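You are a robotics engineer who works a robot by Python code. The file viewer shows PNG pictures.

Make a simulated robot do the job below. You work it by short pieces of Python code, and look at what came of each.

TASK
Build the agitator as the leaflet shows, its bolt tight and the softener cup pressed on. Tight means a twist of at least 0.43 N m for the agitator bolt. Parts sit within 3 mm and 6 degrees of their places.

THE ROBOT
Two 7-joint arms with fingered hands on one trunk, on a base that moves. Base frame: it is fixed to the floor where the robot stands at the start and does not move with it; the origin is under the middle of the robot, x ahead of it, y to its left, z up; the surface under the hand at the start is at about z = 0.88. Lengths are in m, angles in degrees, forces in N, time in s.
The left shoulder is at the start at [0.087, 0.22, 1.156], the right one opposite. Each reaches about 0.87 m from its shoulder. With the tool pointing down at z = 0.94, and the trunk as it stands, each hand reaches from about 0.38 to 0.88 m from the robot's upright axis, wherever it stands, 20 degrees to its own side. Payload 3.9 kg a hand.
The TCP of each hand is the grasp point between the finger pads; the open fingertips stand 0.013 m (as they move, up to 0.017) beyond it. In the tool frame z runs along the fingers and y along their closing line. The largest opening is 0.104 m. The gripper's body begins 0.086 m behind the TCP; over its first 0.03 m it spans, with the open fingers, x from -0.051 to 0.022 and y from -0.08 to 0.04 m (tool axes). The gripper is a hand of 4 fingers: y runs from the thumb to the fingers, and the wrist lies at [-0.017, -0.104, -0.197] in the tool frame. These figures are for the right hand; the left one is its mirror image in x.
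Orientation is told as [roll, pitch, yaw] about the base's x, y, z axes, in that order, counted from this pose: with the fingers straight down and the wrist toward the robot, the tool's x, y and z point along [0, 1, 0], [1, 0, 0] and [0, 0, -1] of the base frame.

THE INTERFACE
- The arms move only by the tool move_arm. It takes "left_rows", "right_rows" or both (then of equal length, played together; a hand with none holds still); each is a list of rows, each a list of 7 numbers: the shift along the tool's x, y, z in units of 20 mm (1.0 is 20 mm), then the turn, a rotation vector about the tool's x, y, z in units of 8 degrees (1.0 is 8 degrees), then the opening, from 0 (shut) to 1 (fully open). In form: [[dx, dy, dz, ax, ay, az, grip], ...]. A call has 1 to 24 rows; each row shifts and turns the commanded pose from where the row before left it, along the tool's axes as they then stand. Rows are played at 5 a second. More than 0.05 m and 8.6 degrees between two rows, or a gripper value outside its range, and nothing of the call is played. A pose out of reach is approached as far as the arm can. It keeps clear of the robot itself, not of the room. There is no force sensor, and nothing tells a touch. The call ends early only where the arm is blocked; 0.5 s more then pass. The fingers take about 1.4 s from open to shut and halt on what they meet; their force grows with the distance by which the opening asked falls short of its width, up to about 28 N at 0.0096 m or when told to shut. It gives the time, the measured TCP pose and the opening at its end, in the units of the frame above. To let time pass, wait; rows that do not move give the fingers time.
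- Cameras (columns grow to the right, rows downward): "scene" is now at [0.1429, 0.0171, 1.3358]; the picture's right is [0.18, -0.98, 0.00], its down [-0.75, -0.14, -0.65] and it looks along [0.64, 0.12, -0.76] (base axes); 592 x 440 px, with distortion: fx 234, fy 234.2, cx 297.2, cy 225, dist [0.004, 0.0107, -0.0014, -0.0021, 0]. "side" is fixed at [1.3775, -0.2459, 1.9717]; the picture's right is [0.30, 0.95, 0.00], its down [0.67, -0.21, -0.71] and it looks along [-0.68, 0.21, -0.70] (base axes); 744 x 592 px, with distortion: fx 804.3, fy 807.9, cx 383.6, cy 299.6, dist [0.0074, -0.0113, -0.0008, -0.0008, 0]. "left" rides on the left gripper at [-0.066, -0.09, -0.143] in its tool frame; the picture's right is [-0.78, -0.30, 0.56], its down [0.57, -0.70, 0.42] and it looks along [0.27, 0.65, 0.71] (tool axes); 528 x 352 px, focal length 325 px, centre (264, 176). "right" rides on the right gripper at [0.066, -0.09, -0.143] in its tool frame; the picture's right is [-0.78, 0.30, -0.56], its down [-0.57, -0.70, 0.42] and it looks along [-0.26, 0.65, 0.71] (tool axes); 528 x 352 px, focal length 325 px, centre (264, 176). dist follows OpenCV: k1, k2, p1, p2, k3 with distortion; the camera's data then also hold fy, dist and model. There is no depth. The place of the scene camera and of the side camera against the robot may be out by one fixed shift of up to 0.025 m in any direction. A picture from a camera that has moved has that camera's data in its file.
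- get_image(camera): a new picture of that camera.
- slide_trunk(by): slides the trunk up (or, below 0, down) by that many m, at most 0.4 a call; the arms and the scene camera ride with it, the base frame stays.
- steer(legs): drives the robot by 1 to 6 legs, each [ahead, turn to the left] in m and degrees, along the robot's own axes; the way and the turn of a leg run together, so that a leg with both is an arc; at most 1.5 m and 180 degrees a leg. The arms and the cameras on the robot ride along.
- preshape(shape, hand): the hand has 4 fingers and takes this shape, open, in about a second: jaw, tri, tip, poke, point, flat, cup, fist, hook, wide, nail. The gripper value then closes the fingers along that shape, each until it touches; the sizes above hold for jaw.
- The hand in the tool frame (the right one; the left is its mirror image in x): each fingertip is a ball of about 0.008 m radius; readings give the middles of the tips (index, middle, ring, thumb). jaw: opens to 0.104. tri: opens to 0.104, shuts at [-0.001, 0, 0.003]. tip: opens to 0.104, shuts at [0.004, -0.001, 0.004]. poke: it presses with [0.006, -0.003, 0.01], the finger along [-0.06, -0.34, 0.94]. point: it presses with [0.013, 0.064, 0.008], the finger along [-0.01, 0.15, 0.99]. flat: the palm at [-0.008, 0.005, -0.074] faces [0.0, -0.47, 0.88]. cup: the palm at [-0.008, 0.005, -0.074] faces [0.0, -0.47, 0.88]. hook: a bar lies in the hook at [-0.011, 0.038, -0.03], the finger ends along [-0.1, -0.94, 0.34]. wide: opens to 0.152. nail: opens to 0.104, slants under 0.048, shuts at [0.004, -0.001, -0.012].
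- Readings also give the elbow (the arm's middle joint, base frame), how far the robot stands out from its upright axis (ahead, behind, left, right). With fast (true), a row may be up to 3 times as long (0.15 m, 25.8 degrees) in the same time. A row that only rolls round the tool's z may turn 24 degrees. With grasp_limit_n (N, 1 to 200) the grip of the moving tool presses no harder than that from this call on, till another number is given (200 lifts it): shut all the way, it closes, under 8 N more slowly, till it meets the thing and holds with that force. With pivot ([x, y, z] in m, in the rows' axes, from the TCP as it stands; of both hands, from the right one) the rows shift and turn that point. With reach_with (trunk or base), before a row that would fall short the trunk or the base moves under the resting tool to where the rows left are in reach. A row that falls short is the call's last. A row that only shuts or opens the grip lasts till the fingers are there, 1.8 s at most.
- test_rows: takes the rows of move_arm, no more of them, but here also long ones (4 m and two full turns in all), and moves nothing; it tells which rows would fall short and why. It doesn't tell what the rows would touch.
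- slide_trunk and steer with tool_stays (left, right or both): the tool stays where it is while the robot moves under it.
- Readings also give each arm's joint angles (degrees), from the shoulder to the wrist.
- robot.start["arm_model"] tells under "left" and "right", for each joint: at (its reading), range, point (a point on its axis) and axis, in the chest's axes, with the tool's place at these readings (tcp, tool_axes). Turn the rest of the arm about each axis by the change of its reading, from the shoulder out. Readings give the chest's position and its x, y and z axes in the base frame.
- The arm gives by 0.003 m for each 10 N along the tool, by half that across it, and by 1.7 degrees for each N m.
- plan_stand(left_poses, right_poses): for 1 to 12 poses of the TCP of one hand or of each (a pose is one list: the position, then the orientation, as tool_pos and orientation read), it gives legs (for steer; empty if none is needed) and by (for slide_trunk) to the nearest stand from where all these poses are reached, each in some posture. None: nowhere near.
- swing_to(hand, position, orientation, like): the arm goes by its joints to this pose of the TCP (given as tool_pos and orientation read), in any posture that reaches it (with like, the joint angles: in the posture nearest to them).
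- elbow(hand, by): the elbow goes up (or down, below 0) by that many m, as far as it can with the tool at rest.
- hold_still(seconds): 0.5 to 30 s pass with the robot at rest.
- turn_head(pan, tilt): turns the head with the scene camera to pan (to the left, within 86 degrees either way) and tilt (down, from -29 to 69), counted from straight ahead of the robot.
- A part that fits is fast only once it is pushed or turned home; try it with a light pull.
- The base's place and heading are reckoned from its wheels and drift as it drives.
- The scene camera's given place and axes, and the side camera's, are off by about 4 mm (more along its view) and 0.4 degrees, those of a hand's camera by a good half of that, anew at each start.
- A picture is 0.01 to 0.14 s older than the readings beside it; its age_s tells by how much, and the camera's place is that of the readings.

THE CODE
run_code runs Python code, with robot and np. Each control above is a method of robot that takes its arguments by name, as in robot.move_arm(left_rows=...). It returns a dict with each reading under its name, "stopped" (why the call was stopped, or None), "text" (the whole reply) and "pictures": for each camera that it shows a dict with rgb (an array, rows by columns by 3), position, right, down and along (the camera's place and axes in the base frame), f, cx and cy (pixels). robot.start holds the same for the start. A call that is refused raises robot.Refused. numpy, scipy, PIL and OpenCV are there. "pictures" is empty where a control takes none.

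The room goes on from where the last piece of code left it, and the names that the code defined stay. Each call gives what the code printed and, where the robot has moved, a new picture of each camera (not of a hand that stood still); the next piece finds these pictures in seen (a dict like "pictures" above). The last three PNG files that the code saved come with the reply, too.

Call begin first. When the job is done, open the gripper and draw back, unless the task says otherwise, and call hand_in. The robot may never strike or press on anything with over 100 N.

Request:
begin()

```text
The code runs in /workdir/runs/start0.
time_s: 0.0
left_tool_pos: [0.5327, 0.2581, 1.1886]
left_orientation: [0.0, 0.0, 0.1]
left_finger_gap: 0.1036
left_shape: jaw
left_fingertips: [[-0.0114, 0.0592, 0.0026], [0.0114, 0.0603, 0.0038], [0.0352, 0.0606, 0.0006], [-0.0001, -0.0599, 0.0012]]
left_joint angles: [56.1, 75.5, -15.0, 120.9, 77.2, -101.0, 49.4]
left_elbow: [0.2334, 0.4686, 1.1665]
right_tool_pos: [0.5862, -0.148, 1.1756]
right_orientation: [0.0, 0.0, 0.0]
right_finger_gap: 0.1035
right_shape: jaw
right_fingertips: [[0.0127, 0.0587, 0.0031], [-0.0108, 0.0596, 0.004], [-0.0355, 0.06, -0.0003], [0.0004, -0.0611, 0.0012]]
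right_joint angles: [80.4, 63.2, -38.4, 91.9, -109.2, 95.6, -139.9]
right_elbow: [0.3055, -0.4075, 1.2094]
trunk travel left (down, up): [-0.6, 0.34]
robot x, y, heading: [-0.0004, -0.0012, 0.1]
stands out: [0.663, 0.235, 0.548, 0.486]
chest position: [0.0009, 0.0, 1.1461]
chest axes: [[1.0, 0.0, -0.0002], [0.0, 1.0, 0.0], [0.0002, 0.0, 1.0]]
head pan, tilt: [10.6, 49.7]
at 0 s; pictures: scene, right, left, side
```

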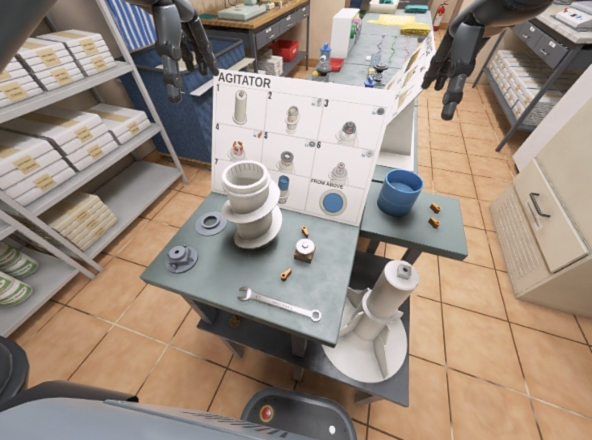

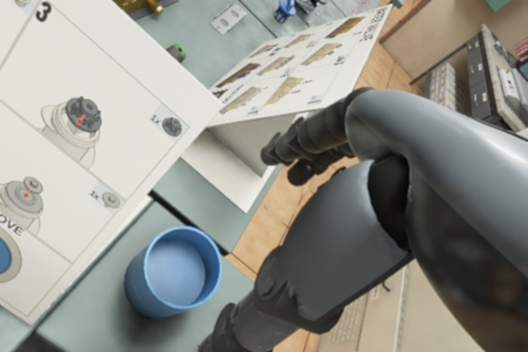

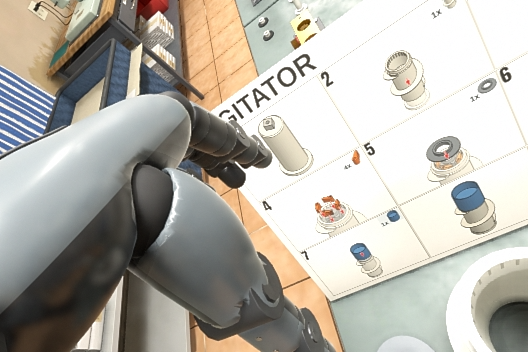

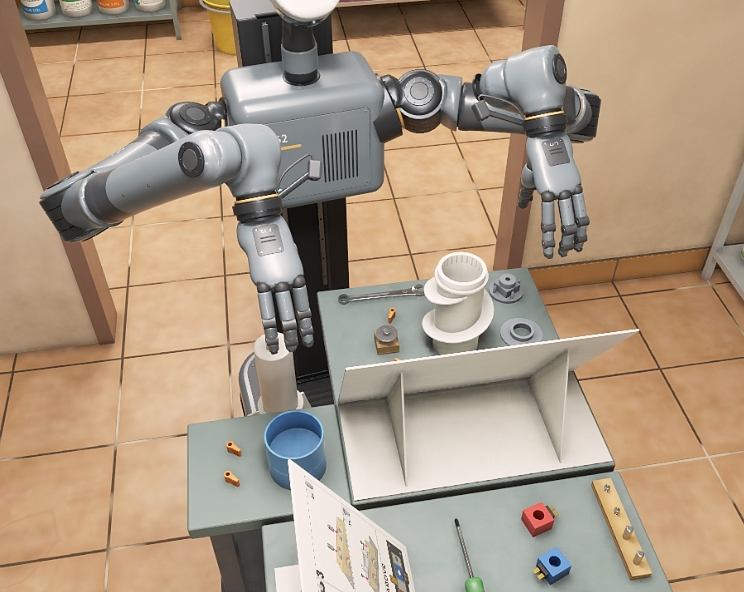

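```python
from PIL import Image
import cv2, os
print(robot.start.keys())
P=robot.start['pictures']
for k,v in P.items():
    print(k,{a:b for a,b in v.items() if a!='rgb'})
def up(img,box,s,name):
    im=Image.fromarray(img).crop(box)
    im=im.resize((int(im.width*s),int(im.height*s)),Image.LANCZOS); im.save(name)
up(P['scene']['rgb'],(130,50,480,400),3.5,'a.png')
up(P['left']['rgb'],(200,0,528,352),3.5,'b.png')
up(P['right']['rgb'],(0,0,328,352),3.5,'c.png')
print(robot.start['arm_model'])
print(robot.start['text'])
```

```text
dict_keys(['stopped', 'text', 'time_s', 'left_tool_pos', 'left_orientation', 'left_finger_gap', 'left_shape', 'left_fingertips', 'left_joint angles', 'left_elbow', 'right_tool_pos', 'right_orientation', 'right_finger_gap', 'right_shape', 'right_fingertips', 'right_joint angles', 'right_elbow', 'trunk travel left (down, up)', 'robot x, y, heading', 'stands out', 'chest position', 'chest axes', 'head pan, tilt', 'pictures', 'arm_model'])
scene {'position': array([0.1429, 0.0171, 1.3358]), 'right': array([ 0.1833, -0.9831,  0.    ]), 'down': array([-0.7503, -0.1399, -0.6461]), 'along': array([ 0.6352,  0.1184, -0.7632]), 'f': 234.0, 'cx': 297.2, 'cy': 225.0, 'fy': 234.2, 'dist': array([ 0.004 ,  0.0107, -0.0014, -0.0021,  0.    ]), 'model': 'radial', 'age_s': 0.041}
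right {'position': array([ 0.4961, -0.0802,  1.319 ]), 'right': array([ 0.2964, -0.7765,  0.5561]), 'down': array([-0.7005, -0.5724, -0.4261]), 'along': array([ 0.6492, -0.2633, -0.7136]), 'f': 325.4, 'cx': 264.0, 'cy': 176.0, 'age_s': 0.026}
left {'position': array([0.4431, 0.1913, 1.3327]), 'right': array([-0.2956, -0.7763, -0.5568]), 'down': array([-0.702 ,  0.5718, -0.4245]), 'along': array([ 0.6479,  0.2655, -0.714 ]), 'f': 325.4, 'cx': 264.0, 'cy': 176.0, 'age_s': 0.041}
side {'position': array([ 1.3775, -0.2459,  1.9717]), 'right': array([0.2982, 0.9545, 0.    ]), 'down': array([ 0.6708, -0.2096, -0.7114]), 'along': array([-0.6791,  0.2121, -0.7028]), 'f': 804.3, 'cx': 383.6, 'cy': 299.6, 'fy': 807.9, 'dist': array([ 0.0074, -0.0113, -0.0008, -0.0008,  0.    ]), 'model': 'radial', 'age_s': 0.047}
{'left': {'at': [56.07, 75.53, -14.95, 120.9, 77.19, -101.0, 49.41], 'range': [[-66.0, 170.0], [-23.0, 147.0], [-147.0, 147.0], [2.0, 144.0], [-164.0, 164.0], [-115.0, 115.0], [-172.0, 172.0]], 'point': [[0.0698, 0.1535, 0.0001], [0.0868, 0.2203, 0.0088], [0.1246, 0.2984, 0.0063], [0.2342, 0.4707, 0.0187], [0.2995, 0.4073, 0.0859], [0.4285, 0.2747, 0.2385], [0.4616, 0.2747, 0.1945]], 'axis': [[0.0001, -0.9553, -0.2956], [0.558, -0.2452, 0.7928], [-0.4355, -0.8997, 0.0282], [0.5385, -0.2855, -0.7928], [-0.3953, 0.7453, -0.5369], [-0.6063, -0.6508, -0.457], [-0.6019, -0.0001, 0.7986]], 'slides': [False, False, False, False, False, False, False], 'tcp': [0.533, 0.2579, 0.0419], 'tool_axes': [[-0.0002, 1.0, -0.0001], [1.0, 0.0002, 0.0001], [0.0001, -0.0001, -1.0]]}, 'right': {'at': [80.42, 63.21, -38.36, 91.85, -109.16, 95.65, -139.89], 'range': [[-66.0, 170.0], [-23.0, 147.0], [-147.0, 147.0], [2.0, 144.0], [-164.0, 164.0], [-115.0, 115.0], [-172.0, 172.0]], 'point': [[0.0698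, -0.1536, 0.0001], [0.09, -0.218, 0.0164], [0.1494, -0.2806, 0.0253], [0.305, -0.4083, 0.0621], [0.3858, -0.3593, 0.1243], [0.4811, -0.1636, 0.2248], [0.5142, -0.1635, 0.1809]], 'axis': [[-0.0001, -0.9554, 0.2955], [-0.1662, -0.2914, -0.9421], [0.6846, -0.7217, 0.1024], [-0.4533, -0.3115, 0.8351], [0.5484, 0.6412, 0.5368], [-0.515, 0.7647, -0.3873], [0.6017, 0.0007, -0.7987]], 'slides': [False, False, False, False, False, False, False], 'tcp': [0.5855, -0.1466, 0.0283], 'tool_axes': [[-0.0005, 1.0, 0.0005], [1.0, 0.0005, -0.0002], [-0.0002, 0.0005, -1.0]]}}
time_s: 0.0
left_tool_pos: [0.5327, 0.2581, 1.1886]
left_orientation: [0.0, 0.0, 0.1]
left_finger_gap: 0.1036
left_shape: jaw
left_fingertips: [[-0.0114, 0.0592, 0.0026], [0.0114, 0.0603, 0.0038], [0.0352, 0.0606, 0.0006], [-0.0001, -0.0599, 0.0012]]
left_joint angles: [56.1, 75.5, -15.0, 120.9, 77.2, -101.0, 49.4]
left_elbow: [0.2334, 0.4686, 1.1665]
right_tool_pos: [0.5862, -0.148, 1.1756]
right_orientation: [0.0, 0.0, 0.0]
right_finger_gap: 0.1035
right_shape: jaw
right_fingertips: [[0.0127, 0.0587, 0.0031], [-0.0108, 0.0596, 0.004], [-0.0355, 0.06, -0.0003], [0.0004, -0.0611, 0.0012]]
right_joint angles: [80.4, 63.2, -38.4, 91.9, -109.2, 95.6, -139.9]
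right_elbow: [0.3055, -0.4075, 1.2094]
trunk travel left (down, up): [-0.6, 0.34]
robot x, y, heading: [-0.0004, -0.0012, 0.1]
stands out: [0.663, 0.235, 0.548, 0.486]
chest position: [0.0009, 0.0, 1.1461]
chest axes: [[1.0, 0.0, -0.0002], [0.0, 1.0, 0.0], [0.0002, 0.0, 1.0]]
head pan, tilt: [10.6, 49.7]
at 0 s; pictures: a.png, b.png, c.png
```

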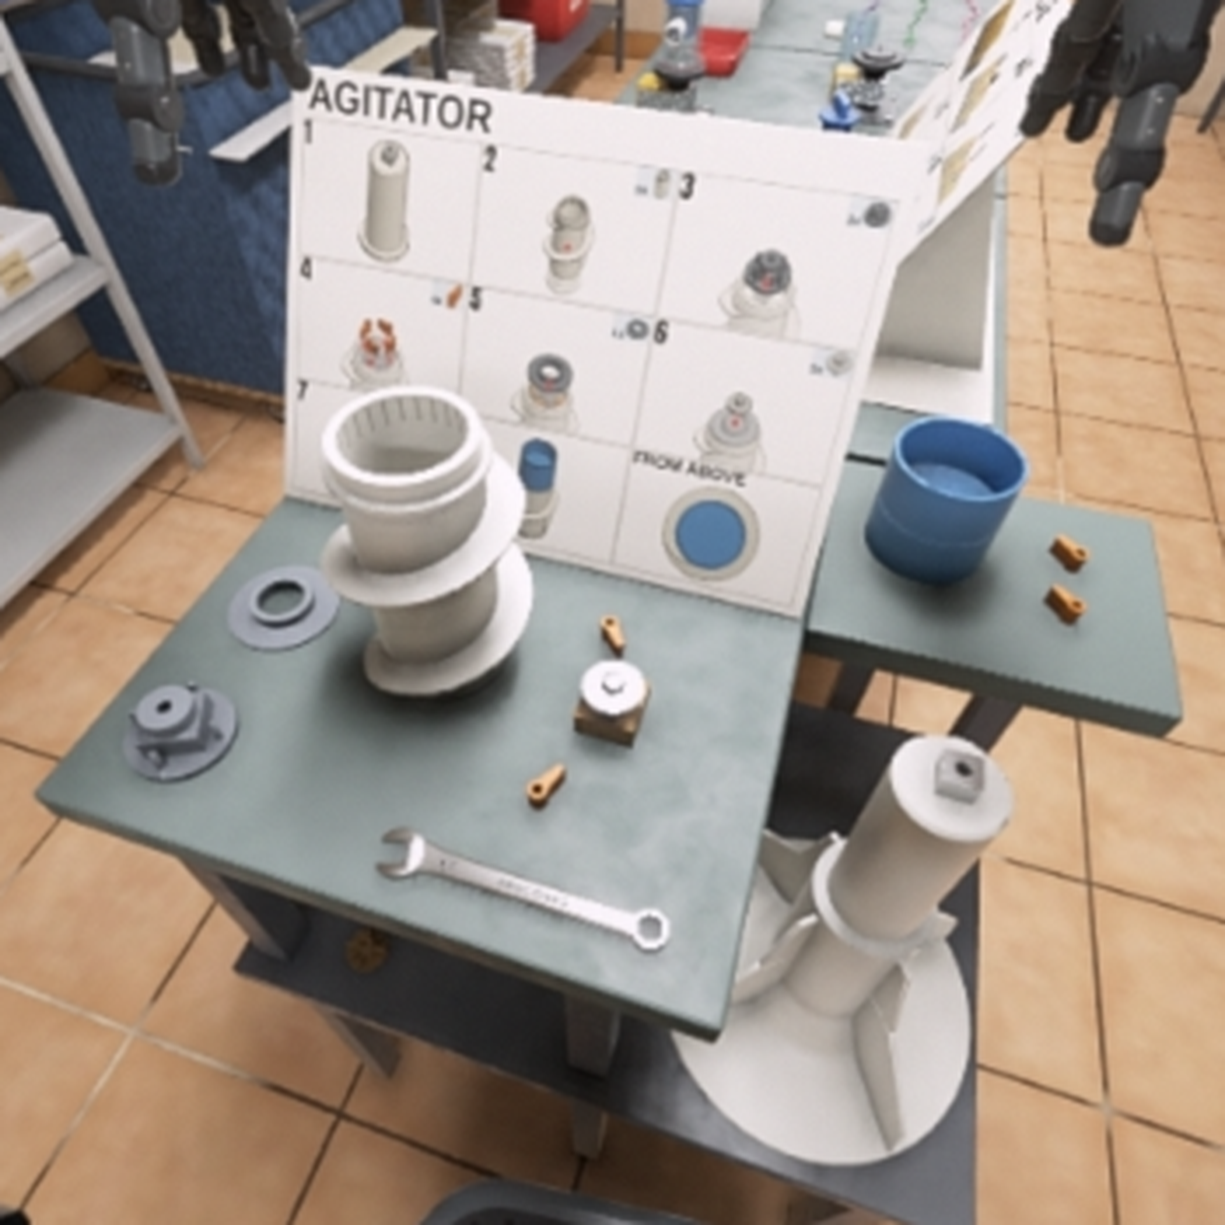

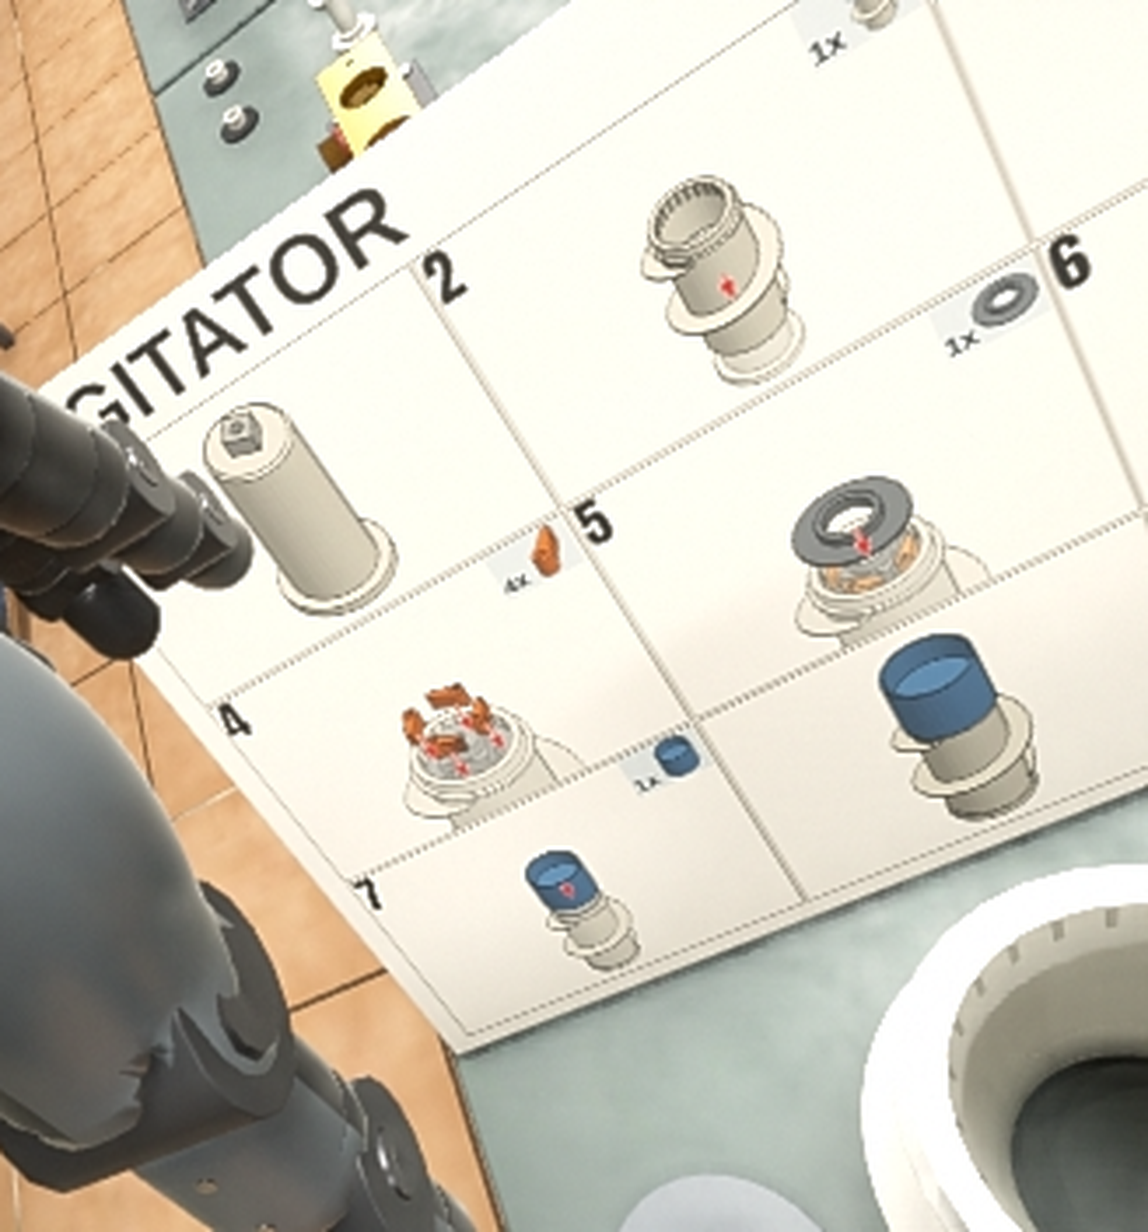

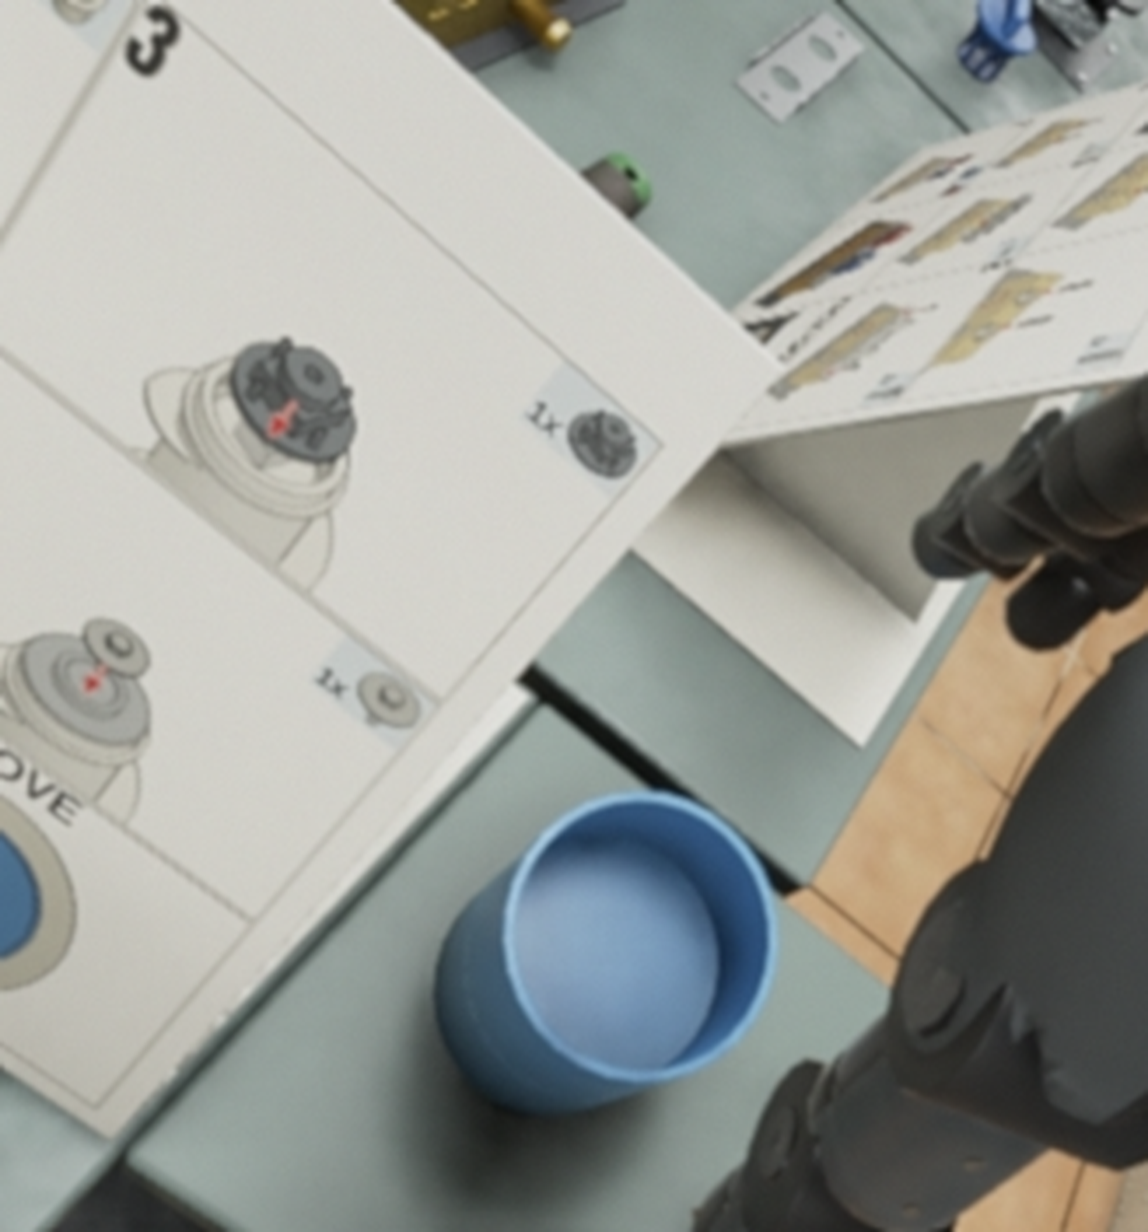

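```python
from scipy.spatial.transform import Rotation as Rot
np.set_printoptions(precision=4,suppress=True,linewidth=150)
R0=np.array([[0,1,0],[1,0,0],[0,0,-1.]]).T
def o2R(o): return Rot.from_euler('xyz',o,degrees=True).as_matrix()@R0
def R2o(R): return Rot.from_matrix(R@R0.T).as_euler('xyz',degrees=True)
def camK(c):
    K=np.array([[c['f'],0,c['cx']],[0,c.get('fy',c['f']),c['cy']],[0,0,1.]])
    d=np.array(c.get('dist',np.zeros(5)),float)
    Rc=np.array([c['right'],c['down'],c['along']],float)
    U,_,V=np.linalg.svd(Rc); Rc=U@V
    return K,d,Rc,np.array(c['position'],float)
def ray(c,uv):
    K,d,Rc,p=camK(c)
    n=cv2.undistortPoints(np.array([[uv]],float),K,d)[0,0]
    v=Rc.T@np.array([n[0],n[1],1.]); return p,v/np.linalg.norm(v)
def bp(c,uv,z):
    p,v=ray(c,uv); return p+v*(z-p[2])/v[2]
def proj(c,X):
    K,d,Rc,p=camK(c)
    X=np.atleast_2d(np.array(X,float))
    Y=(X-p)@Rc.T
    uv,_=cv2.projectPoints(Y,np.zeros(3),np.zeros(3),K,d)
    uv=uv[:,0,:]
    return uv[0] if len(uv)==1 else uv
def tri(obs):
    A=np.zeros((3,3));b=np.zeros(3)
    for c,uv in obs:
        p,v=ray(c,uv); M=np.eye(3)-np.outer(v,v); A+=M;b+=M@p
    X=np.linalg.solve(A,b)
    return X,[np.round(proj(c,X)-np.array(uv),1) for c,uv in obs]
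S=P['scene'];D=P['side']
def s_(x,y): return (130+x/3.5-0.36,50+y/3.5-0.36)
print('auger top',tri([(S,s_(402,437)),(D,(461,270))]))
print('cup top',tri([(S,s_(960,458)),(D,(294,434))]))
print('bolt',tri([(S,s_(612,680)),(D,(386,330))]))
print('cam',tri([(S,s_(163,707)),(D,(507,279))]))
print('ring',tri([(S,s_(281,600)),(D,(521,329))]))
print('dog1',tri([(S,s_(1068,552)),(D,(231,478))]))
print('dog2',tri([(S,s_(1065,603)),(D,(233,448))]))
print('dog3',tri([(S,s_(546,785)),(D,(391,315))]))
print('wrench ring',tri([(S,s_(650,928)),(D,(344,299))]))
print('table corner',tri([(S,s_(722,1022)),(D,(318,293))]))
print('table corner2',tri([(S,s_(1180,717)),(D,(188,424))]))
for z in (0.8,0.85,0.88,0.9): print(bp(S,s_(960,765),z))
up(D['rgb'],(170,230,650,560),2.5,'a.png')
```

```text
auger top (array([0.4707, 0.175 , 1.0638]), [array([1.3, 0.6]), array([ 1.3, -0.8])])
cup top (array([ 0.6412, -0.1588,  0.9651]), [array([0., 0.]), array([0.1, 0. ])])
bolt (array([0.4374, 0.0541, 0.9213]), [array([0.8, 0.3]), array([ 1. , -0.3])])
cam (array([0.3715, 0.3194, 0.9148]), [array([1.5, 0.5]), array([ 1.3, -1. ])])
ring (array([0.483 , 0.3005, 0.8932]), [array([0.8, 0.3]), array([ 1. , -0.7])])
dog1 (array([ 0.6398, -0.2638,  0.8912]), [array([0.5, 0.1]), array([0.8, 0.1])])
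dog2 (array([ 0.5852, -0.2515,  0.8915]), [array([0.4, 0.1]), array([0.6, 0.1])])
dog3 (array([0.3754, 0.0835, 0.89  ]), [array([0.8, 0.3]), array([ 0.9, -0.3])])
wrench ring (array([0.3037, 0.0108, 0.8854]), [array([0.5, 0.2]), array([ 0.5, -0.1])])
table corner (array([ 0.2657, -0.0319,  0.8783]), [array([0.4, 0.2]), array([ 0.4, -0. ])])
table corner2 (array([ 0.5065, -0.3148,  0.8792]), [array([0.7, 0.1]), array([0.8, 0.2])])
[ 0.495  -0.1994  0.8   ]
[ 0.4622 -0.1792  0.85  ]
[ 0.4424 -0.1671  0.88  ]
[ 0.4293 -0.159   0.9   ]
at 0 s; pictures: a.png
```

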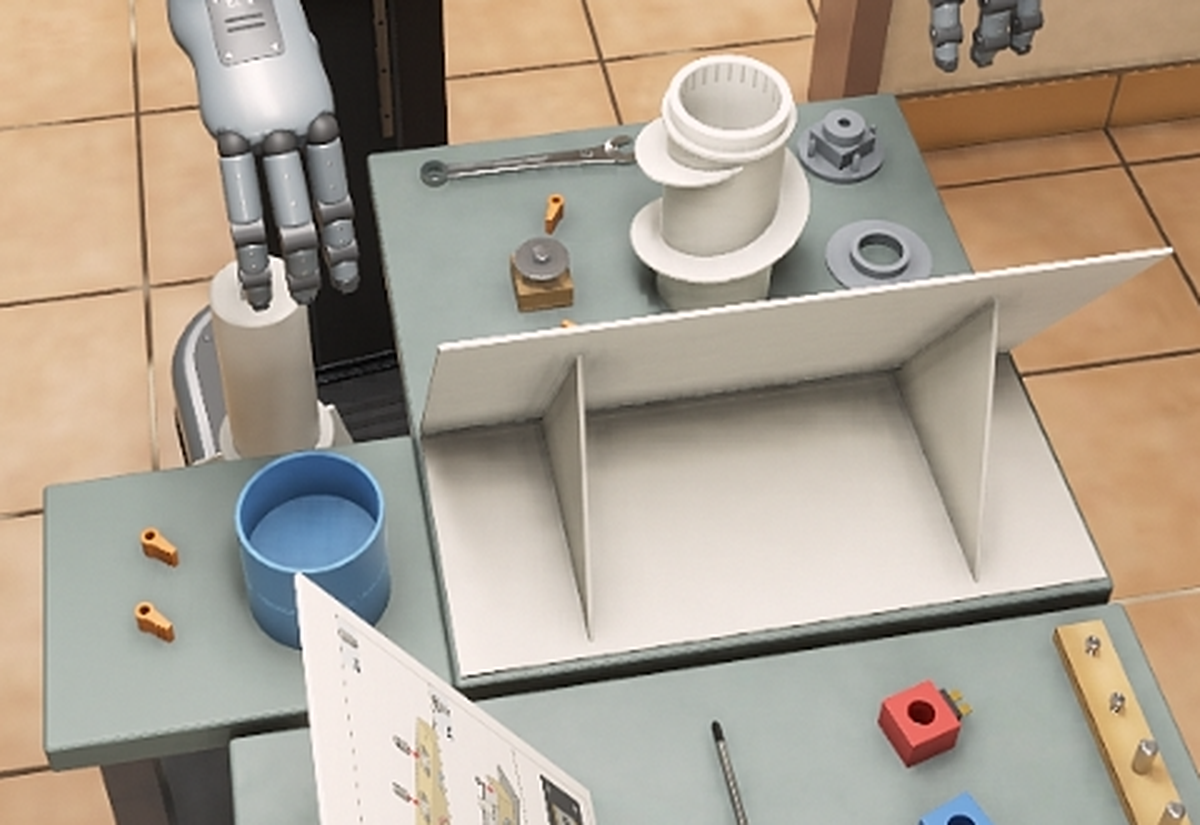

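```python
print('leaf TR',tri([(S,s_(935,145)),(D,(346,368.8))]))
print('leaf TL',tri([(S,s_(300,68)),(D,(638.8,330))]))
print('leaf BR',tri([(S,s_(803,617)),(D,(338.8,403))]))
print('leaf BL',bp(S,s_(283,497),0.88))
print('barrel top?',tri([(S,s_(952,788)),(D,(274,346))]))
print('other leaf',tri([(S,s_(1000,0)),(D,(290,460))]))
ST={}
def upd(r):
    ST['r']=r
    for h in('left','right'):
        if h+'_tool_pos' in r:
            ST[h]=dict(p=np.array(r[h+'_tool_pos'],float),R=o2R(r[h+'_orientation']),gap=r[h+'_finger_gap'],tips=np.array(r[h+'_fingertips']),q=r[h+'_joint angles'],elbow=r[h+'_elbow'])
    return r
upd(robot.start)
CMD={h:dict(p=ST[h]['p'].copy(),R=ST[h]['R'].copy(),g=1.0) for h in('left','right')}
def sync(h):
    CMD[h]['p']=ST[h]['p'].copy();CMD[h]['R']=ST[h]['R'].copy()
def mkrows(p0,Ra,g0,p1,Rb,g1,step=0.03,ang=7.0,n=None):
    rv=Rot.from_matrix(Ra.T@Rb).as_rotvec()
    if n is None:
        n=int(max(1,np.ceil(np.linalg.norm(p1-p0)/step-1e-9),np.ceil(np.degrees(np.linalg.norm(rv))/ang-1e-9)))
    rows=[];Rc=Ra.copy()
    for i in range(n):
        d=Rc.T@((p1-p0)/n)/0.02
        rows.append([float(x) for x in d]+[float(x) for x in np.degrees(rv)/n/8]+[float(g0+(g1-g0)*(i+1)/n)])
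        Rc=Rc@Rot.from_rotvec(rv/n).as_matrix()
    return rows
def show(h):
    s=ST[h]; print(h,'p',s['p'],'o',R2o(s['R']).round(1),'gap',s['gap'],'q',s['q'],'elb',s['elbow'],'t',ST['r']['time_s'])
def play(h,rows,**kw):
    r=None
    for i in range(0,len(rows),24):
        r=upd(robot.move_arm(**{h+'_rows':rows[i:i+24]},**kw))
        if r['stopped']: print('STOPPED',r['stopped']); break
    return r
def test(h,p=None,o=None,R=None):
    c=CMD[h]; p=c['p'] if p is None else np.array(p,float)
    R=(c['R'] if o is None else o2R(o)) if R is None else R
    rows=mkrows(c['p'],c['R'],c['g'],p,R,c['g'],n=12)
    return robot.test_rows(**{h+'_rows':rows})['text']
print(test('right',[0.45,-0.1,1.15]))
print(test('right',[0.40,-0.16,0.95]))
print(test('right',[0.30,0.01,0.89]))
print(test('left',[0.37,0.32,0.91]))
print(test('left',[0.42,-0.15,0.95]))
```

```text
leaf TR (array([ 0.69  , -0.0862,  1.146 ]), [array([-1. , -0.2]), array([-1.5,  0.1])])
leaf TL (array([0.7447, 0.3279, 1.1457]), [array([-0.1, -0.1]), array([-0.2,  0.2])])
leaf BR (array([ 0.5431, -0.0659,  0.8857]), [array([-0.3, -0.1]), array([-0.4,  0. ])])
leaf BL [0.6003 0.3572 0.88  ]
barrel top? (array([ 0.4057, -0.1471,  0.9113]), [array([-0.6, -0.2]), array([-0.7, -0.1])])
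other leaf (array([ 0.8409, -0.161 ,  1.1813]), [array([14.1,  0.2]), array([25.9, -1.4])])
every row is in reach
right fingertips at the last pose, as now bent (base frame): [[0.508, -0.087, 1.147], [0.509, -0.11, 1.146], [0.508, -0.134, 1.15], [0.389, -0.099, 1.149]]
every row is in reach
right fingertips at the last pose, as now bent (base frame): [[0.459, -0.147, 0.947], [0.46, -0.17, 0.946], [0.459, -0.194, 0.95], [0.34, -0.159, 0.949]]
every row is in reach
right fingertips at the last pose, as now bent (base frame): [[0.358, 0.024, 0.887], [0.359, 0.001, 0.886], [0.358, -0.023, 0.89], [0.239, 0.012, 0.889]]
left hand would fall short: row 7, 8, 9, 10, 11, 12 (row 7: joint 1, 4 at its end (1 is at the shoulder); short by 0.01 m and 0.0 degrees; another posture of the arm reaches the last pose; with reach_with the robot looks for a place from which the rows are in reach)
left fingertips at the last pose, as now bent (base frame): [[0.43, 0.308, 0.908], [0.431, 0.331, 0.907], [0.431, 0.355, 0.911], [0.311, 0.32, 0.91]]
every row is in reach
left fingertips at the last pose, as now bent (base frame): [[0.478, -0.162, 0.947], [0.479, -0.139, 0.946], [0.479, -0.115, 0.95], [0.359, -0.15, 0.949]]
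at 0 s; pictures: scene, side
```

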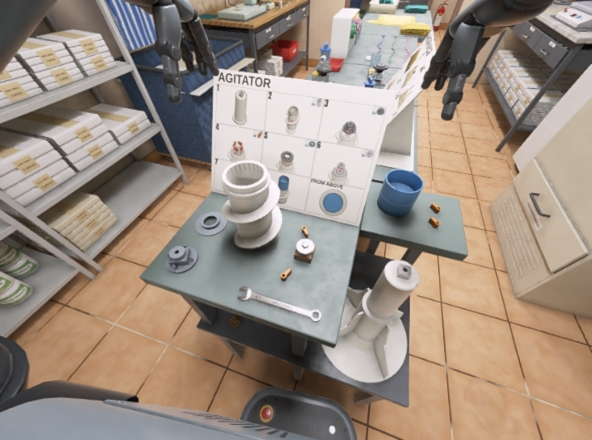

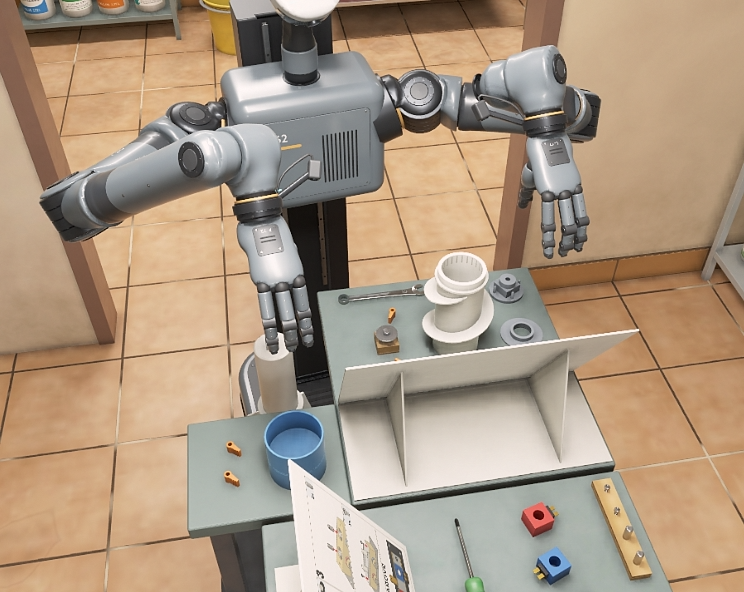

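```python
def move(h,p=None,o=None,R=None,g=None,step=0.03,ang=7.0,n=None,d=None,quiet=False,**kw):
    c=CMD[h]; p=c['p'].copy() if p is None else np.array(p,float)
    if d is not None: p=p+np.array(d,float)
    R=(c['R'] if o is None else o2R(o)) if R is None else R
    g=c['g'] if g is None else g
    rows=mkrows(c['p'],c['R'],c['g'],p,R,g,step,ang,n)
    r=play(h,rows,**kw)
    c['p']=p;c['R']=R;c['g']=g
    e=ST[h]['p']-p; ea=np.degrees(Rot.from_matrix(ST[h]['R']@R.T).as_rotvec())
    if not quiet or np.linalg.norm(e)>0.003:
        show(h); print('   err mm',(e*1000).round(1),'deg',ea.round(1))
    return r
r=move('right',[0.42,-0.17,1.10])
print(r['text']); print(r['pictures'].keys())
```

```text
right p [ 0.4202 -0.1679  1.0965] o [0. 0. 0.] gap 0.1037 q [58.3, 90.2, -23.8, 131.2, -94.6, 88.2, -122.4] elb [0.1815, -0.4903, 1.2089] t 2.0
   err mm [ 0.2  2.1 -3.5] deg [0. 0. 0.]
time_s: 2.0
left_tool_pos: [0.5342, 0.2584, 1.1884]
left_orientation: [0.0, 0.1, 0.1]
left_finger_gap: 0.1036
left_shape: jaw
left_fingertips: [[-0.0114, 0.0592, 0.0026], [0.0114, 0.0603, 0.0038], [0.0352, 0.0606, 0.0006], [-0.0001, -0.0599, 0.0012]]
left_joint angles: [56.1, 75.5, -15.0, 120.9, 77.2, -101.0, 49.4]
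left_elbow: [0.2364, 0.4688, 1.1651]
right_tool_pos: [0.4202, -0.1679, 1.0965]
right_orientation: [0.0, 0.0, 0.0]
right_finger_gap: 0.1037
right_shape: jaw
right_fingertips: [[0.0127, 0.0587, 0.0031], [-0.0108, 0.0596, 0.004], [-0.0355, 0.0599, 0.0001], [0.0004, -0.0611, 0.0012]]
right_joint angles: [58.3, 90.2, -23.8, 131.2, -94.6, 88.2, -122.4]
right_elbow: [0.1815, -0.4903, 1.2089]
right joints allow a turn about the tool's z of: [310.0, -40.0]
trunk travel left (down, up): [-0.6, 0.34]
robot x, y, heading: [-0.0004, -0.0012, 0.1]
stands out: [0.612, 0.235, 0.548, 0.555]
chest position: [0.0014, 0.0001, 1.1461]
chest axes: [[1.0, 0.0, -0.0007], [0.0, 1.0, -0.0002], [0.0007, 0.0002, 1.0]]
head pan, tilt: [10.6, 49.7]
dict_keys([])
at 2 s; pictures: scene, right, side
```

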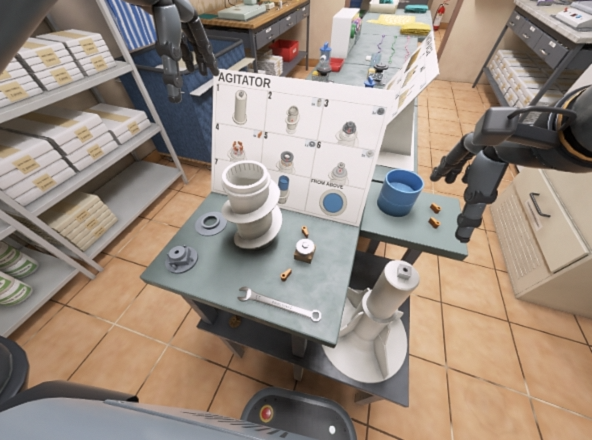

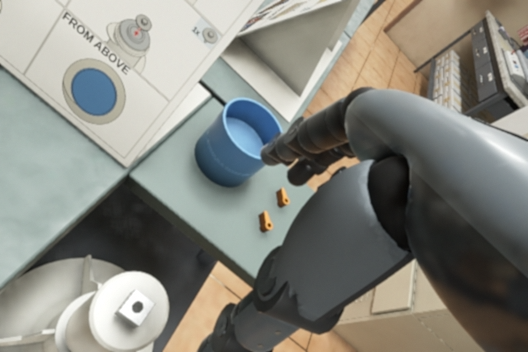

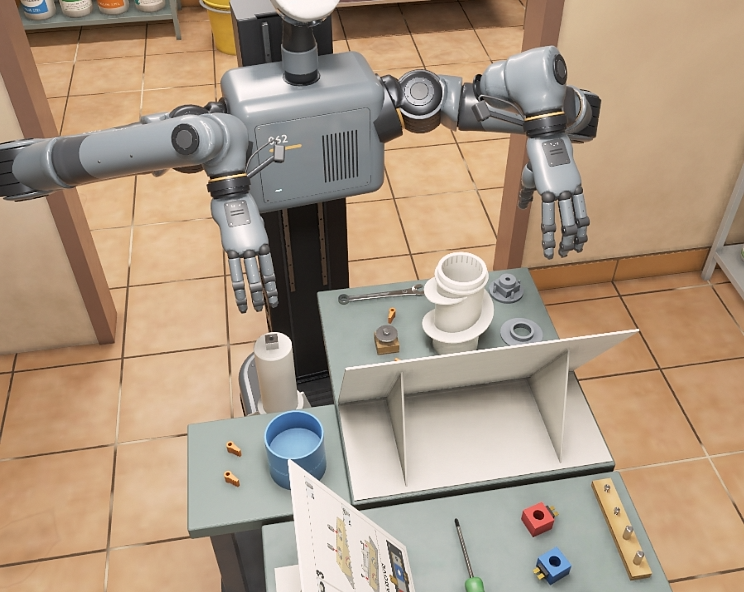

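```python
for i in range(4):
    r=play('right',[[0,0,0,0,0,0,1]]); print(ST['right']['p'],ST['left']['p'],r['time_s'],r['right_joint angles'])
for i in range(4):
    move('right',d=[0,0,0.01],quiet=True); print('  up',ST['right']['p'],ST['left']['p']);move('right',d=[0,0,-0.01],quiet=True); print(ST['right']['p'],ST['left']['p'],ST['r']['right_joint angles'])
r=robot.get_image(camera='right'); print(r.keys()); print({k:v for k,v in r['pictures']['right'].items() if k!='rgb'})
```

```text
[ 0.42   -0.168   1.0967] [0.5344 0.2579 1.1888] 2.5 [58.4, 90.1, -23.9, 131.1, -94.6, 88.3, -122.4]
[ 0.4198 -0.1681  1.0968] [0.5341 0.2578 1.1889] 2.8 [58.4, 90.1, -23.9, 131.1, -94.6, 88.3, -122.4]
[ 0.42   -0.168   1.0968] [0.5343 0.2579 1.1889] 3.1 [58.4, 90.1, -23.9, 131.1, -94.6, 88.3, -122.4]
[ 0.4199 -0.1681  1.0968] [0.5342 0.2578 1.1889] 3.4 [58.4, 90.1, -23.9, 131.1, -94.6, 88.3, -122.4]
  up [ 0.4193 -0.168   1.1084] [0.5342 0.2579 1.1889]
right p [ 0.4222 -0.1668  1.0986] o [0.  0.1 0. ] gap 0.1037 q [58.6, 89.9, -24.0, 130.9, -94.7, 88.5, -122.5] elb [0.185, -0.4897, 1.2105] t 4.6
   err mm [ 2.2  3.2 -1.4] deg [0.  0.1 0. ]
[ 0.4222 -0.1668  1.0986] [0.5344 0.2577 1.1889] [58.6, 89.9, -24.0, 130.9, -94.7, 88.5, -122.5]
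right p [ 0.4195 -0.1667  1.1079] o [0. 0. 0.] gap 0.1037 q [59.7, 89.8, -23.5, 130.1, -93.7, 89.6, -122.9] elb [0.1848, -0.4868, 1.2124] t 5.2
   err mm [-0.5  3.3 -2.1] deg [0. 0. 0.]
  up [ 0.4195 -0.1667  1.1079] [0.5342 0.2579 1.1889]
[ 0.4192 -0.1677  1.1003] [0.5342 0.2577 1.189 ] [58.4, 90.2, -23.7, 131.1, -94.4, 88.4, -122.4]
  up [ 0.4188 -0.1691  1.1098] [0.5344 0.2579 1.1888]
[ 0.4202 -0.1677  1.0991] [0.5344 0.2577 1.1889] [58.3, 90.2, -23.7, 131.0, -94.5, 88.3, -122.6]
  up [ 0.4192 -0.1682  1.11  ] [0.5341 0.2579 1.1889]
[ 0.419  -0.1699  1.1006] [0.5342 0.2577 1.189 ] [58.2, 90.5, -23.3, 131.1, -94.1, 88.3, -122.6]
dict_keys(['stopped', 'text', 'taken', 'pictures'])
{'position': array([ 0.329 , -0.1009,  1.2427]), 'right': array([ 0.2969, -0.7766,  0.5556]), 'down': array([-0.7014, -0.5722, -0.425 ]), 'along': array([ 0.6479, -0.2635, -0.7146]), 'f': 325.4, 'cx': 264.0, 'cy': 176.0, 'age_s': 0.029}
at 8 s; pictures: scene, side
```

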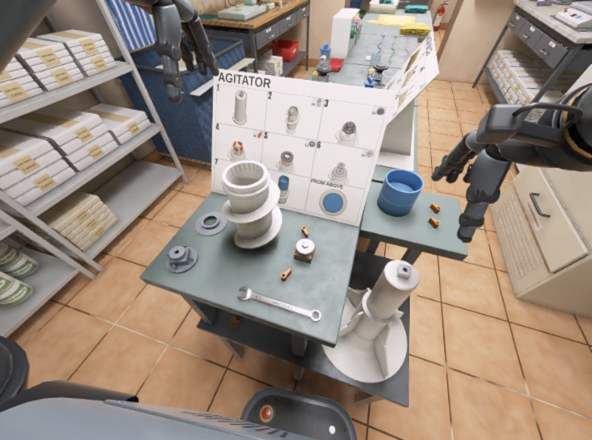

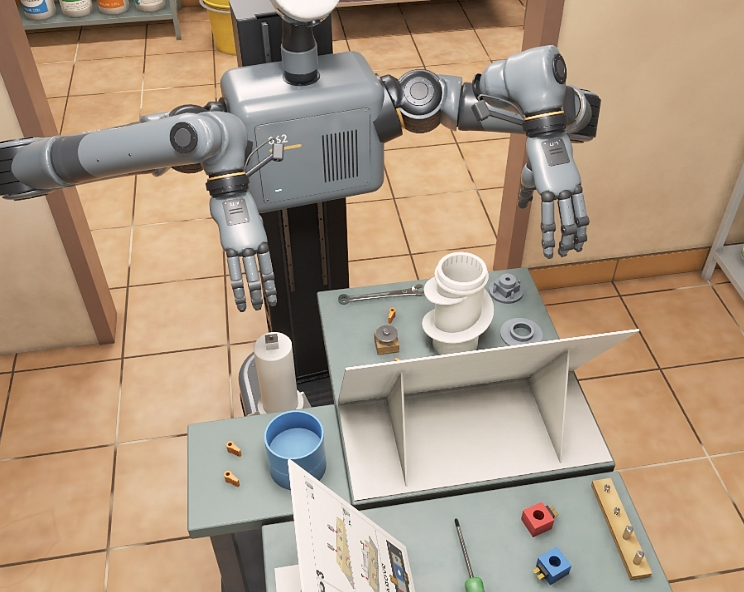

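```python
CAMT={}
for h in('left','right'):
    c=P[h]; R=o2R(robot.start[h+'_orientation']); p=np.array(robot.start[h+'_tool_pos'])
    K,d,Rc,pc=camK(c)
    CAMT[h]=dict(R=Rc@R,p=R.T@(pc-p))
    print(h,CAMT[h])
CMD['right']['p']+=np.array([-0.0002,0.0018,-0.001]); CMD['left']['p']=np.array([0.5337,0.2579,1.1887]); CMD['left']['R']=o2R([0,0,0.05])
ERR={'left':[],'right':[]}
def move(h,p=None,o=None,R=None,g=None,step=0.03,ang=7.0,n=None,d=None,quiet=False,**kw):
    c=CMD[h]; p=c['p'].copy() if p is None else np.array(p,float)
    if d is not None: p=p+np.array(d,float)
    R=(c['R'] if o is None else o2R(o)) if R is None else R
    g=c['g'] if g is None else g
    rows=mkrows(c['p'],c['R'],c['g'],p,R,g,step,ang,n)
    r=play(h,rows,**kw)
    c['p']=p;c['R']=R;c['g']=g
    e=ST[h]['p']-p; ea=np.degrees(Rot.from_matrix(ST[h]['R']@R.T).as_rotvec())
    ERR[h].append(np.r_[e*1000,ea])
    if not quiet or np.linalg.norm(e)>0.004:
        show(h); print('   err mm',(e*1000).round(1),'deg',ea.round(1))
    if r['stopped'] or 'short' in r['text']:
        print(r['text']); raise RuntimeError('stopped/short')
    return r
SN={}
def handcam(h,p,R):
    Rc=CAMT[h]['R']@R.T
    return dict(position=p+R@CAMT[h]['p'],right=Rc[0],down=Rc[1],along=Rc[2],f=325.4,cx=264.0,cy=176.0)
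def snap(cam,name=None):
    c=dict(robot.get_image(camera=cam)['pictures'][cam])
    c['cam']=cam
    if cam in CAMT:
        c['given']={k:c[k] for k in('position','right','down','along')}
        c['tp']=CMD[cam]['p'].copy();c['tR']=CMD[cam]['R'].copy()
        c.update(handcam(cam,c['tp'],c['tR']))
    if name: SN[name]=c
    return c
def rect(c,origin,ux,uy,w,h,res,name=None,grid=None):
    # image of plane: origin is the centre, ux right, uy down
    origin,ux,uy=[np.array(a,float) for a in(origin,ux,uy)]
    W=int(w/res);H=int(h/res)
    gx,gy=np.meshgrid((np.arange(W)-W/2)*res,(np.arange(H)-H/2)*res)
    X=origin+gx[...,None]*ux+gy[...,None]*uy
    K,d,Rc,p=camK(c); Y=(X-p)@Rc.T
    x=Y[...,0]/Y[...,2];y=Y[...,1]/Y[...,2];r2=x*x+y*y
    f=1+d[0]*r2+d[1]*r2**2
    xd=x*f+2*d[2]*x*y+d[3]*(r2+2*x*x);yd=y*f+d[2]*(r2+2*y*y)+2*d[3]*x*y
    im=cv2.remap(c['rgb'],(K[0,0]*xd+K[0,2]).astype(np.float32),(K[1,1]*yd+K[1,2]).astype(np.float32),cv2.INTER_CUBIC)
    if name: Image.fromarray(im).save(name)
    return im
TL=np.array([0.7447,0.3279,1.1457]);TR=np.array([0.69,-0.0862,1.146]);BR=np.array([0.5431,-0.0659,0.8857])
lux=(TR-TL)/np.linalg.norm(TR-TL); luy=BR-TR; luy-=lux*(luy@lux); luy/=np.linalg.norm(luy); ln=np.cross(luy,lux); print(lux,luy,ln)
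LC=(TL+BR)/2
im=rect(P['left'],LC,lux,luy,0.44,0.32,0.0004,'a.png')
```

```text
left {'R': array([[-0.7758, -0.2969,  0.5568],
       [ 0.573 , -0.701 ,  0.4245],
       [ 0.2643,  0.6484,  0.714 ]]), 'p': array([-0.0666, -0.0897, -0.1441])}
right {'R': array([[-0.7765,  0.2963, -0.5561],
       [-0.5725, -0.7005,  0.4261],
       [-0.2633,  0.6492,  0.7136]]), 'p': array([ 0.0678, -0.0901, -0.1434])}
[-0.131  -0.9914  0.0007] [-0.4908  0.0642 -0.8689] [-0.8614  0.1141  0.495 ]
at 8 s; pictures: a.png
```

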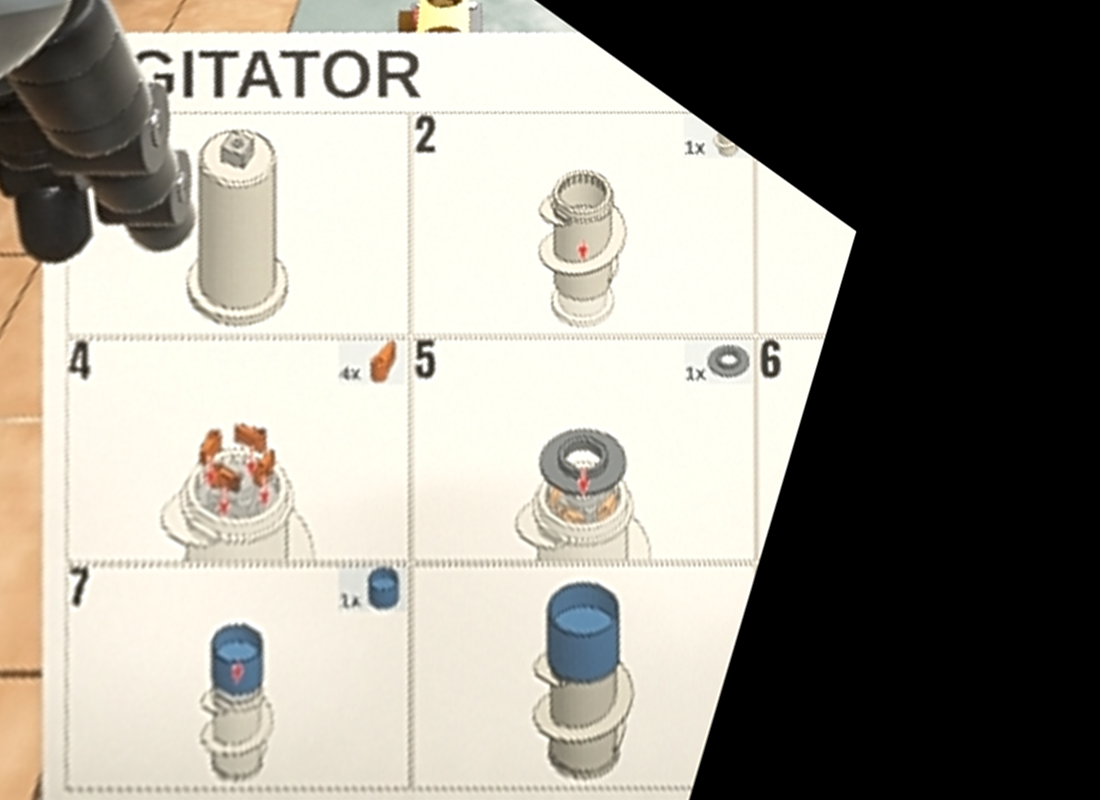

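```python
from scipy.optimize import least_squares
AM=robot.start['arm_model']
def fk(h,q,chest=None,full=False):
    m=AM[h]; R=np.eye(3); t=np.zeros(3); pts=[]
    for i in range(7):
        a=np.array(m['axis'][i]);a=a/np.linalg.norm(a);p=np.array(m['point'][i])
        pts.append(R@p+t)
        Ri=Rot.from_rotvec(a*np.radians(q[i]-m['at'][i])).as_matrix()
        t=R@(p-Ri@p)+t; R=R@Ri
    p=R@np.array(m['tcp'])+t; Rt=R@np.array(m['tool_axes']).T
    if chest is None: chest=(np.array(ST['r']['chest position']),np.array(ST['r']['chest axes']).T)
    cp,cR=chest
    if full: return cp+cR@p,cR@Rt,np.array([cp+cR@x for x in pts])
    return cp+cR@p,cR@Rt
print(fk('right',ST['right']['q']),CMD['right']['p'])
def ik(h,p,R,q0,chest=None):
    lo,hi=np.array(AM[h]['range']).T; q0=np.clip(np.array(q0,float),lo+1,hi-1)
    def f(q):
        pp,RR=fk(h,q,chest)
        return np.r_[(pp-p)*1000,np.degrees(Rot.from_matrix(RR@R.T).as_rotvec())*5,(q-q0)*0.005]
    s=least_squares(f,q0,bounds=(lo,hi),max_nfev=60)
    return s.x,np.linalg.norm(s.fun[:6])
for bx in(0,-0.08,-0.15):
  ch=(np.array([bx,0,1.146]),np.eye(3)); print('base',bx)
  for h,p in [('right',[0.406,-0.147,0.95]),('left',[0.406,-0.147,0.95]),('left',[0.37,0.32,0.9]),('right',[0.37,0.32,0.9]),('right',[0.483,0.3,0.89]),('right',[0.64,-0.26,0.89]),('right',[0.31,0.08,0.89]),('right',[0.47,0.175,1.05])]:
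    out=[]
    for yaw in(-135,-90,-45,0,45,90,135):
        q,e=ik(h,np.array(p),o2R([0,0,yaw]),ST[h]['q'],ch); out.append(int(e))
    print(h,p,out)
```

```text
(array([ 0.4191, -0.1681,  1.0996]), array([[-0.0011,  1.    ,  0.0002],
       [ 1.    ,  0.0011,  0.0018],
       [ 0.0018,  0.0002, -1.    ]])) [ 0.4198 -0.1682  1.099 ]
base 0
right [0.406, -0.147, 0.95] [0, 0, 0, 0, 8, 128, 50]
left [0.406, -0.147, 0.95] [0, 0, 0, 0, 0, 0, 107]
left [0.37, 0.32, 0.9] [0, 0, 0, 2, 0, 25, 88]
right [0.37, 0.32, 0.9] [73, 71, 32, 0, 0, 40, 0]
right [0.483, 0.3, 0.89] [101, 84, 34, 0, 0, 89, 25]
right [0.64, -0.26, 0.89] [0, 0, 0, 0, 97, 0, 36]
right [0.31, 0.08, 0.89] [0, 0, 0, 0, 0, 13, 0]
right [0.47, 0.175, 1.05] [25, 0, 0, 0, 0, 95, 0]
base -0.08
right [0.406, -0.147, 0.95] [0, 0, 0, 0, 21, 32, 41]
left [0.406, -0.147, 0.95] [0, 0, 0, 0, 0, 0, 67]
left [0.37, 0.32, 0.9] [0, 0, 0, 0, 0, 0, 23]
right [0.37, 0.32, 0.9] [99, 88, 40, 0, 0, 77, 20]
right [0.483, 0.3, 0.89] [140, 114, 58, 0, 0, 127, 71]
right [0.64, -0.26, 0.89] [49, 0, 0, 0, 121, 26, 84]
right [0.31, 0.08, 0.89] [0, 0, 0, 0, 0, 49, 0]
right [0.47, 0.175, 1.05] [66, 28, 0, 0, 0, 133, 5]
base -0.15
right [0.406, -0.147, 0.95] [0, 0, 0, 0, 38, 8, 28]
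left [0.406, -0.147, 0.95] [0, 0, 0, 0, 0, 3, 61]
left [0.37, 0.32, 0.9] [0, 0, 0, 0, 0, 0, 0]
right [0.37, 0.32, 0.9] [129, 110, 57, 0, 0, 110, 55]
right [0.483, 0.3, 0.89] [177, 145, 86, 29, 27, 160, 115]
right [0.64, -0.26, 0.89] [104, 44, 0, 0, 146, 79, 135]
right [0.31, 0.08, 0.89] [0, 0, 0, 0, 0, 79, 0]
right [0.47, 0.175, 1.05] [106, 66, 3, 0, 0, 166, 54]
at 8 s; pictures: none, as the robot has not moved
```

```python
def lookp(h,X,uv,dist,R):
    v=np.array([(uv[0]-264)/325.4,(uv[1]-176)/325.4,1]);v/=np.linalg.norm(v)
    return np.array(X)-R@(CAMT[h]['p']+dist*(CAMT[h]['R'].T@v))
def crop(c,X,half,s,name=None,pts=None):
    uv=proj(c,X) if len(X)==3 else np.array(X,float)
    x0=int(round(uv[0]-half));y0=int(round(uv[1]-half))
    im=Image.fromarray(c['rgb']).crop((x0,y0,x0+2*half,y0+2*half)).resize((2*half*s,2*half*s),Image.BICUBIC)
    a=np.array(im)
    if pts is not None:
        for u in np.atleast_2d(proj(c,pts)):
            cv2.circle(a,(int(round((u[0]-x0+0.5)*s-0.5)),int(round((u[1]-y0+0.5)*s-0.5))),1,(255,0,0),-1)
    if name: Image.fromarray(a).save(name); print(name,'origin',x0,y0,'scale',s)
    return a
R=o2R([0,0,-30]); p=lookp('left',[0.372,0.32,0.9],(400,240),0.24,R); print(p); print(test('left',p,R=R))
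```

```text
[0.4044 0.365  0.9804]
every row is in reach
left fingertips at the last pose, as now bent (base frame): [[0.449, 0.325, 0.977], [0.461, 0.344, 0.976], [0.473, 0.365, 0.98], [0.352, 0.395, 0.979]]
at 8 s; pictures: scene, side
```

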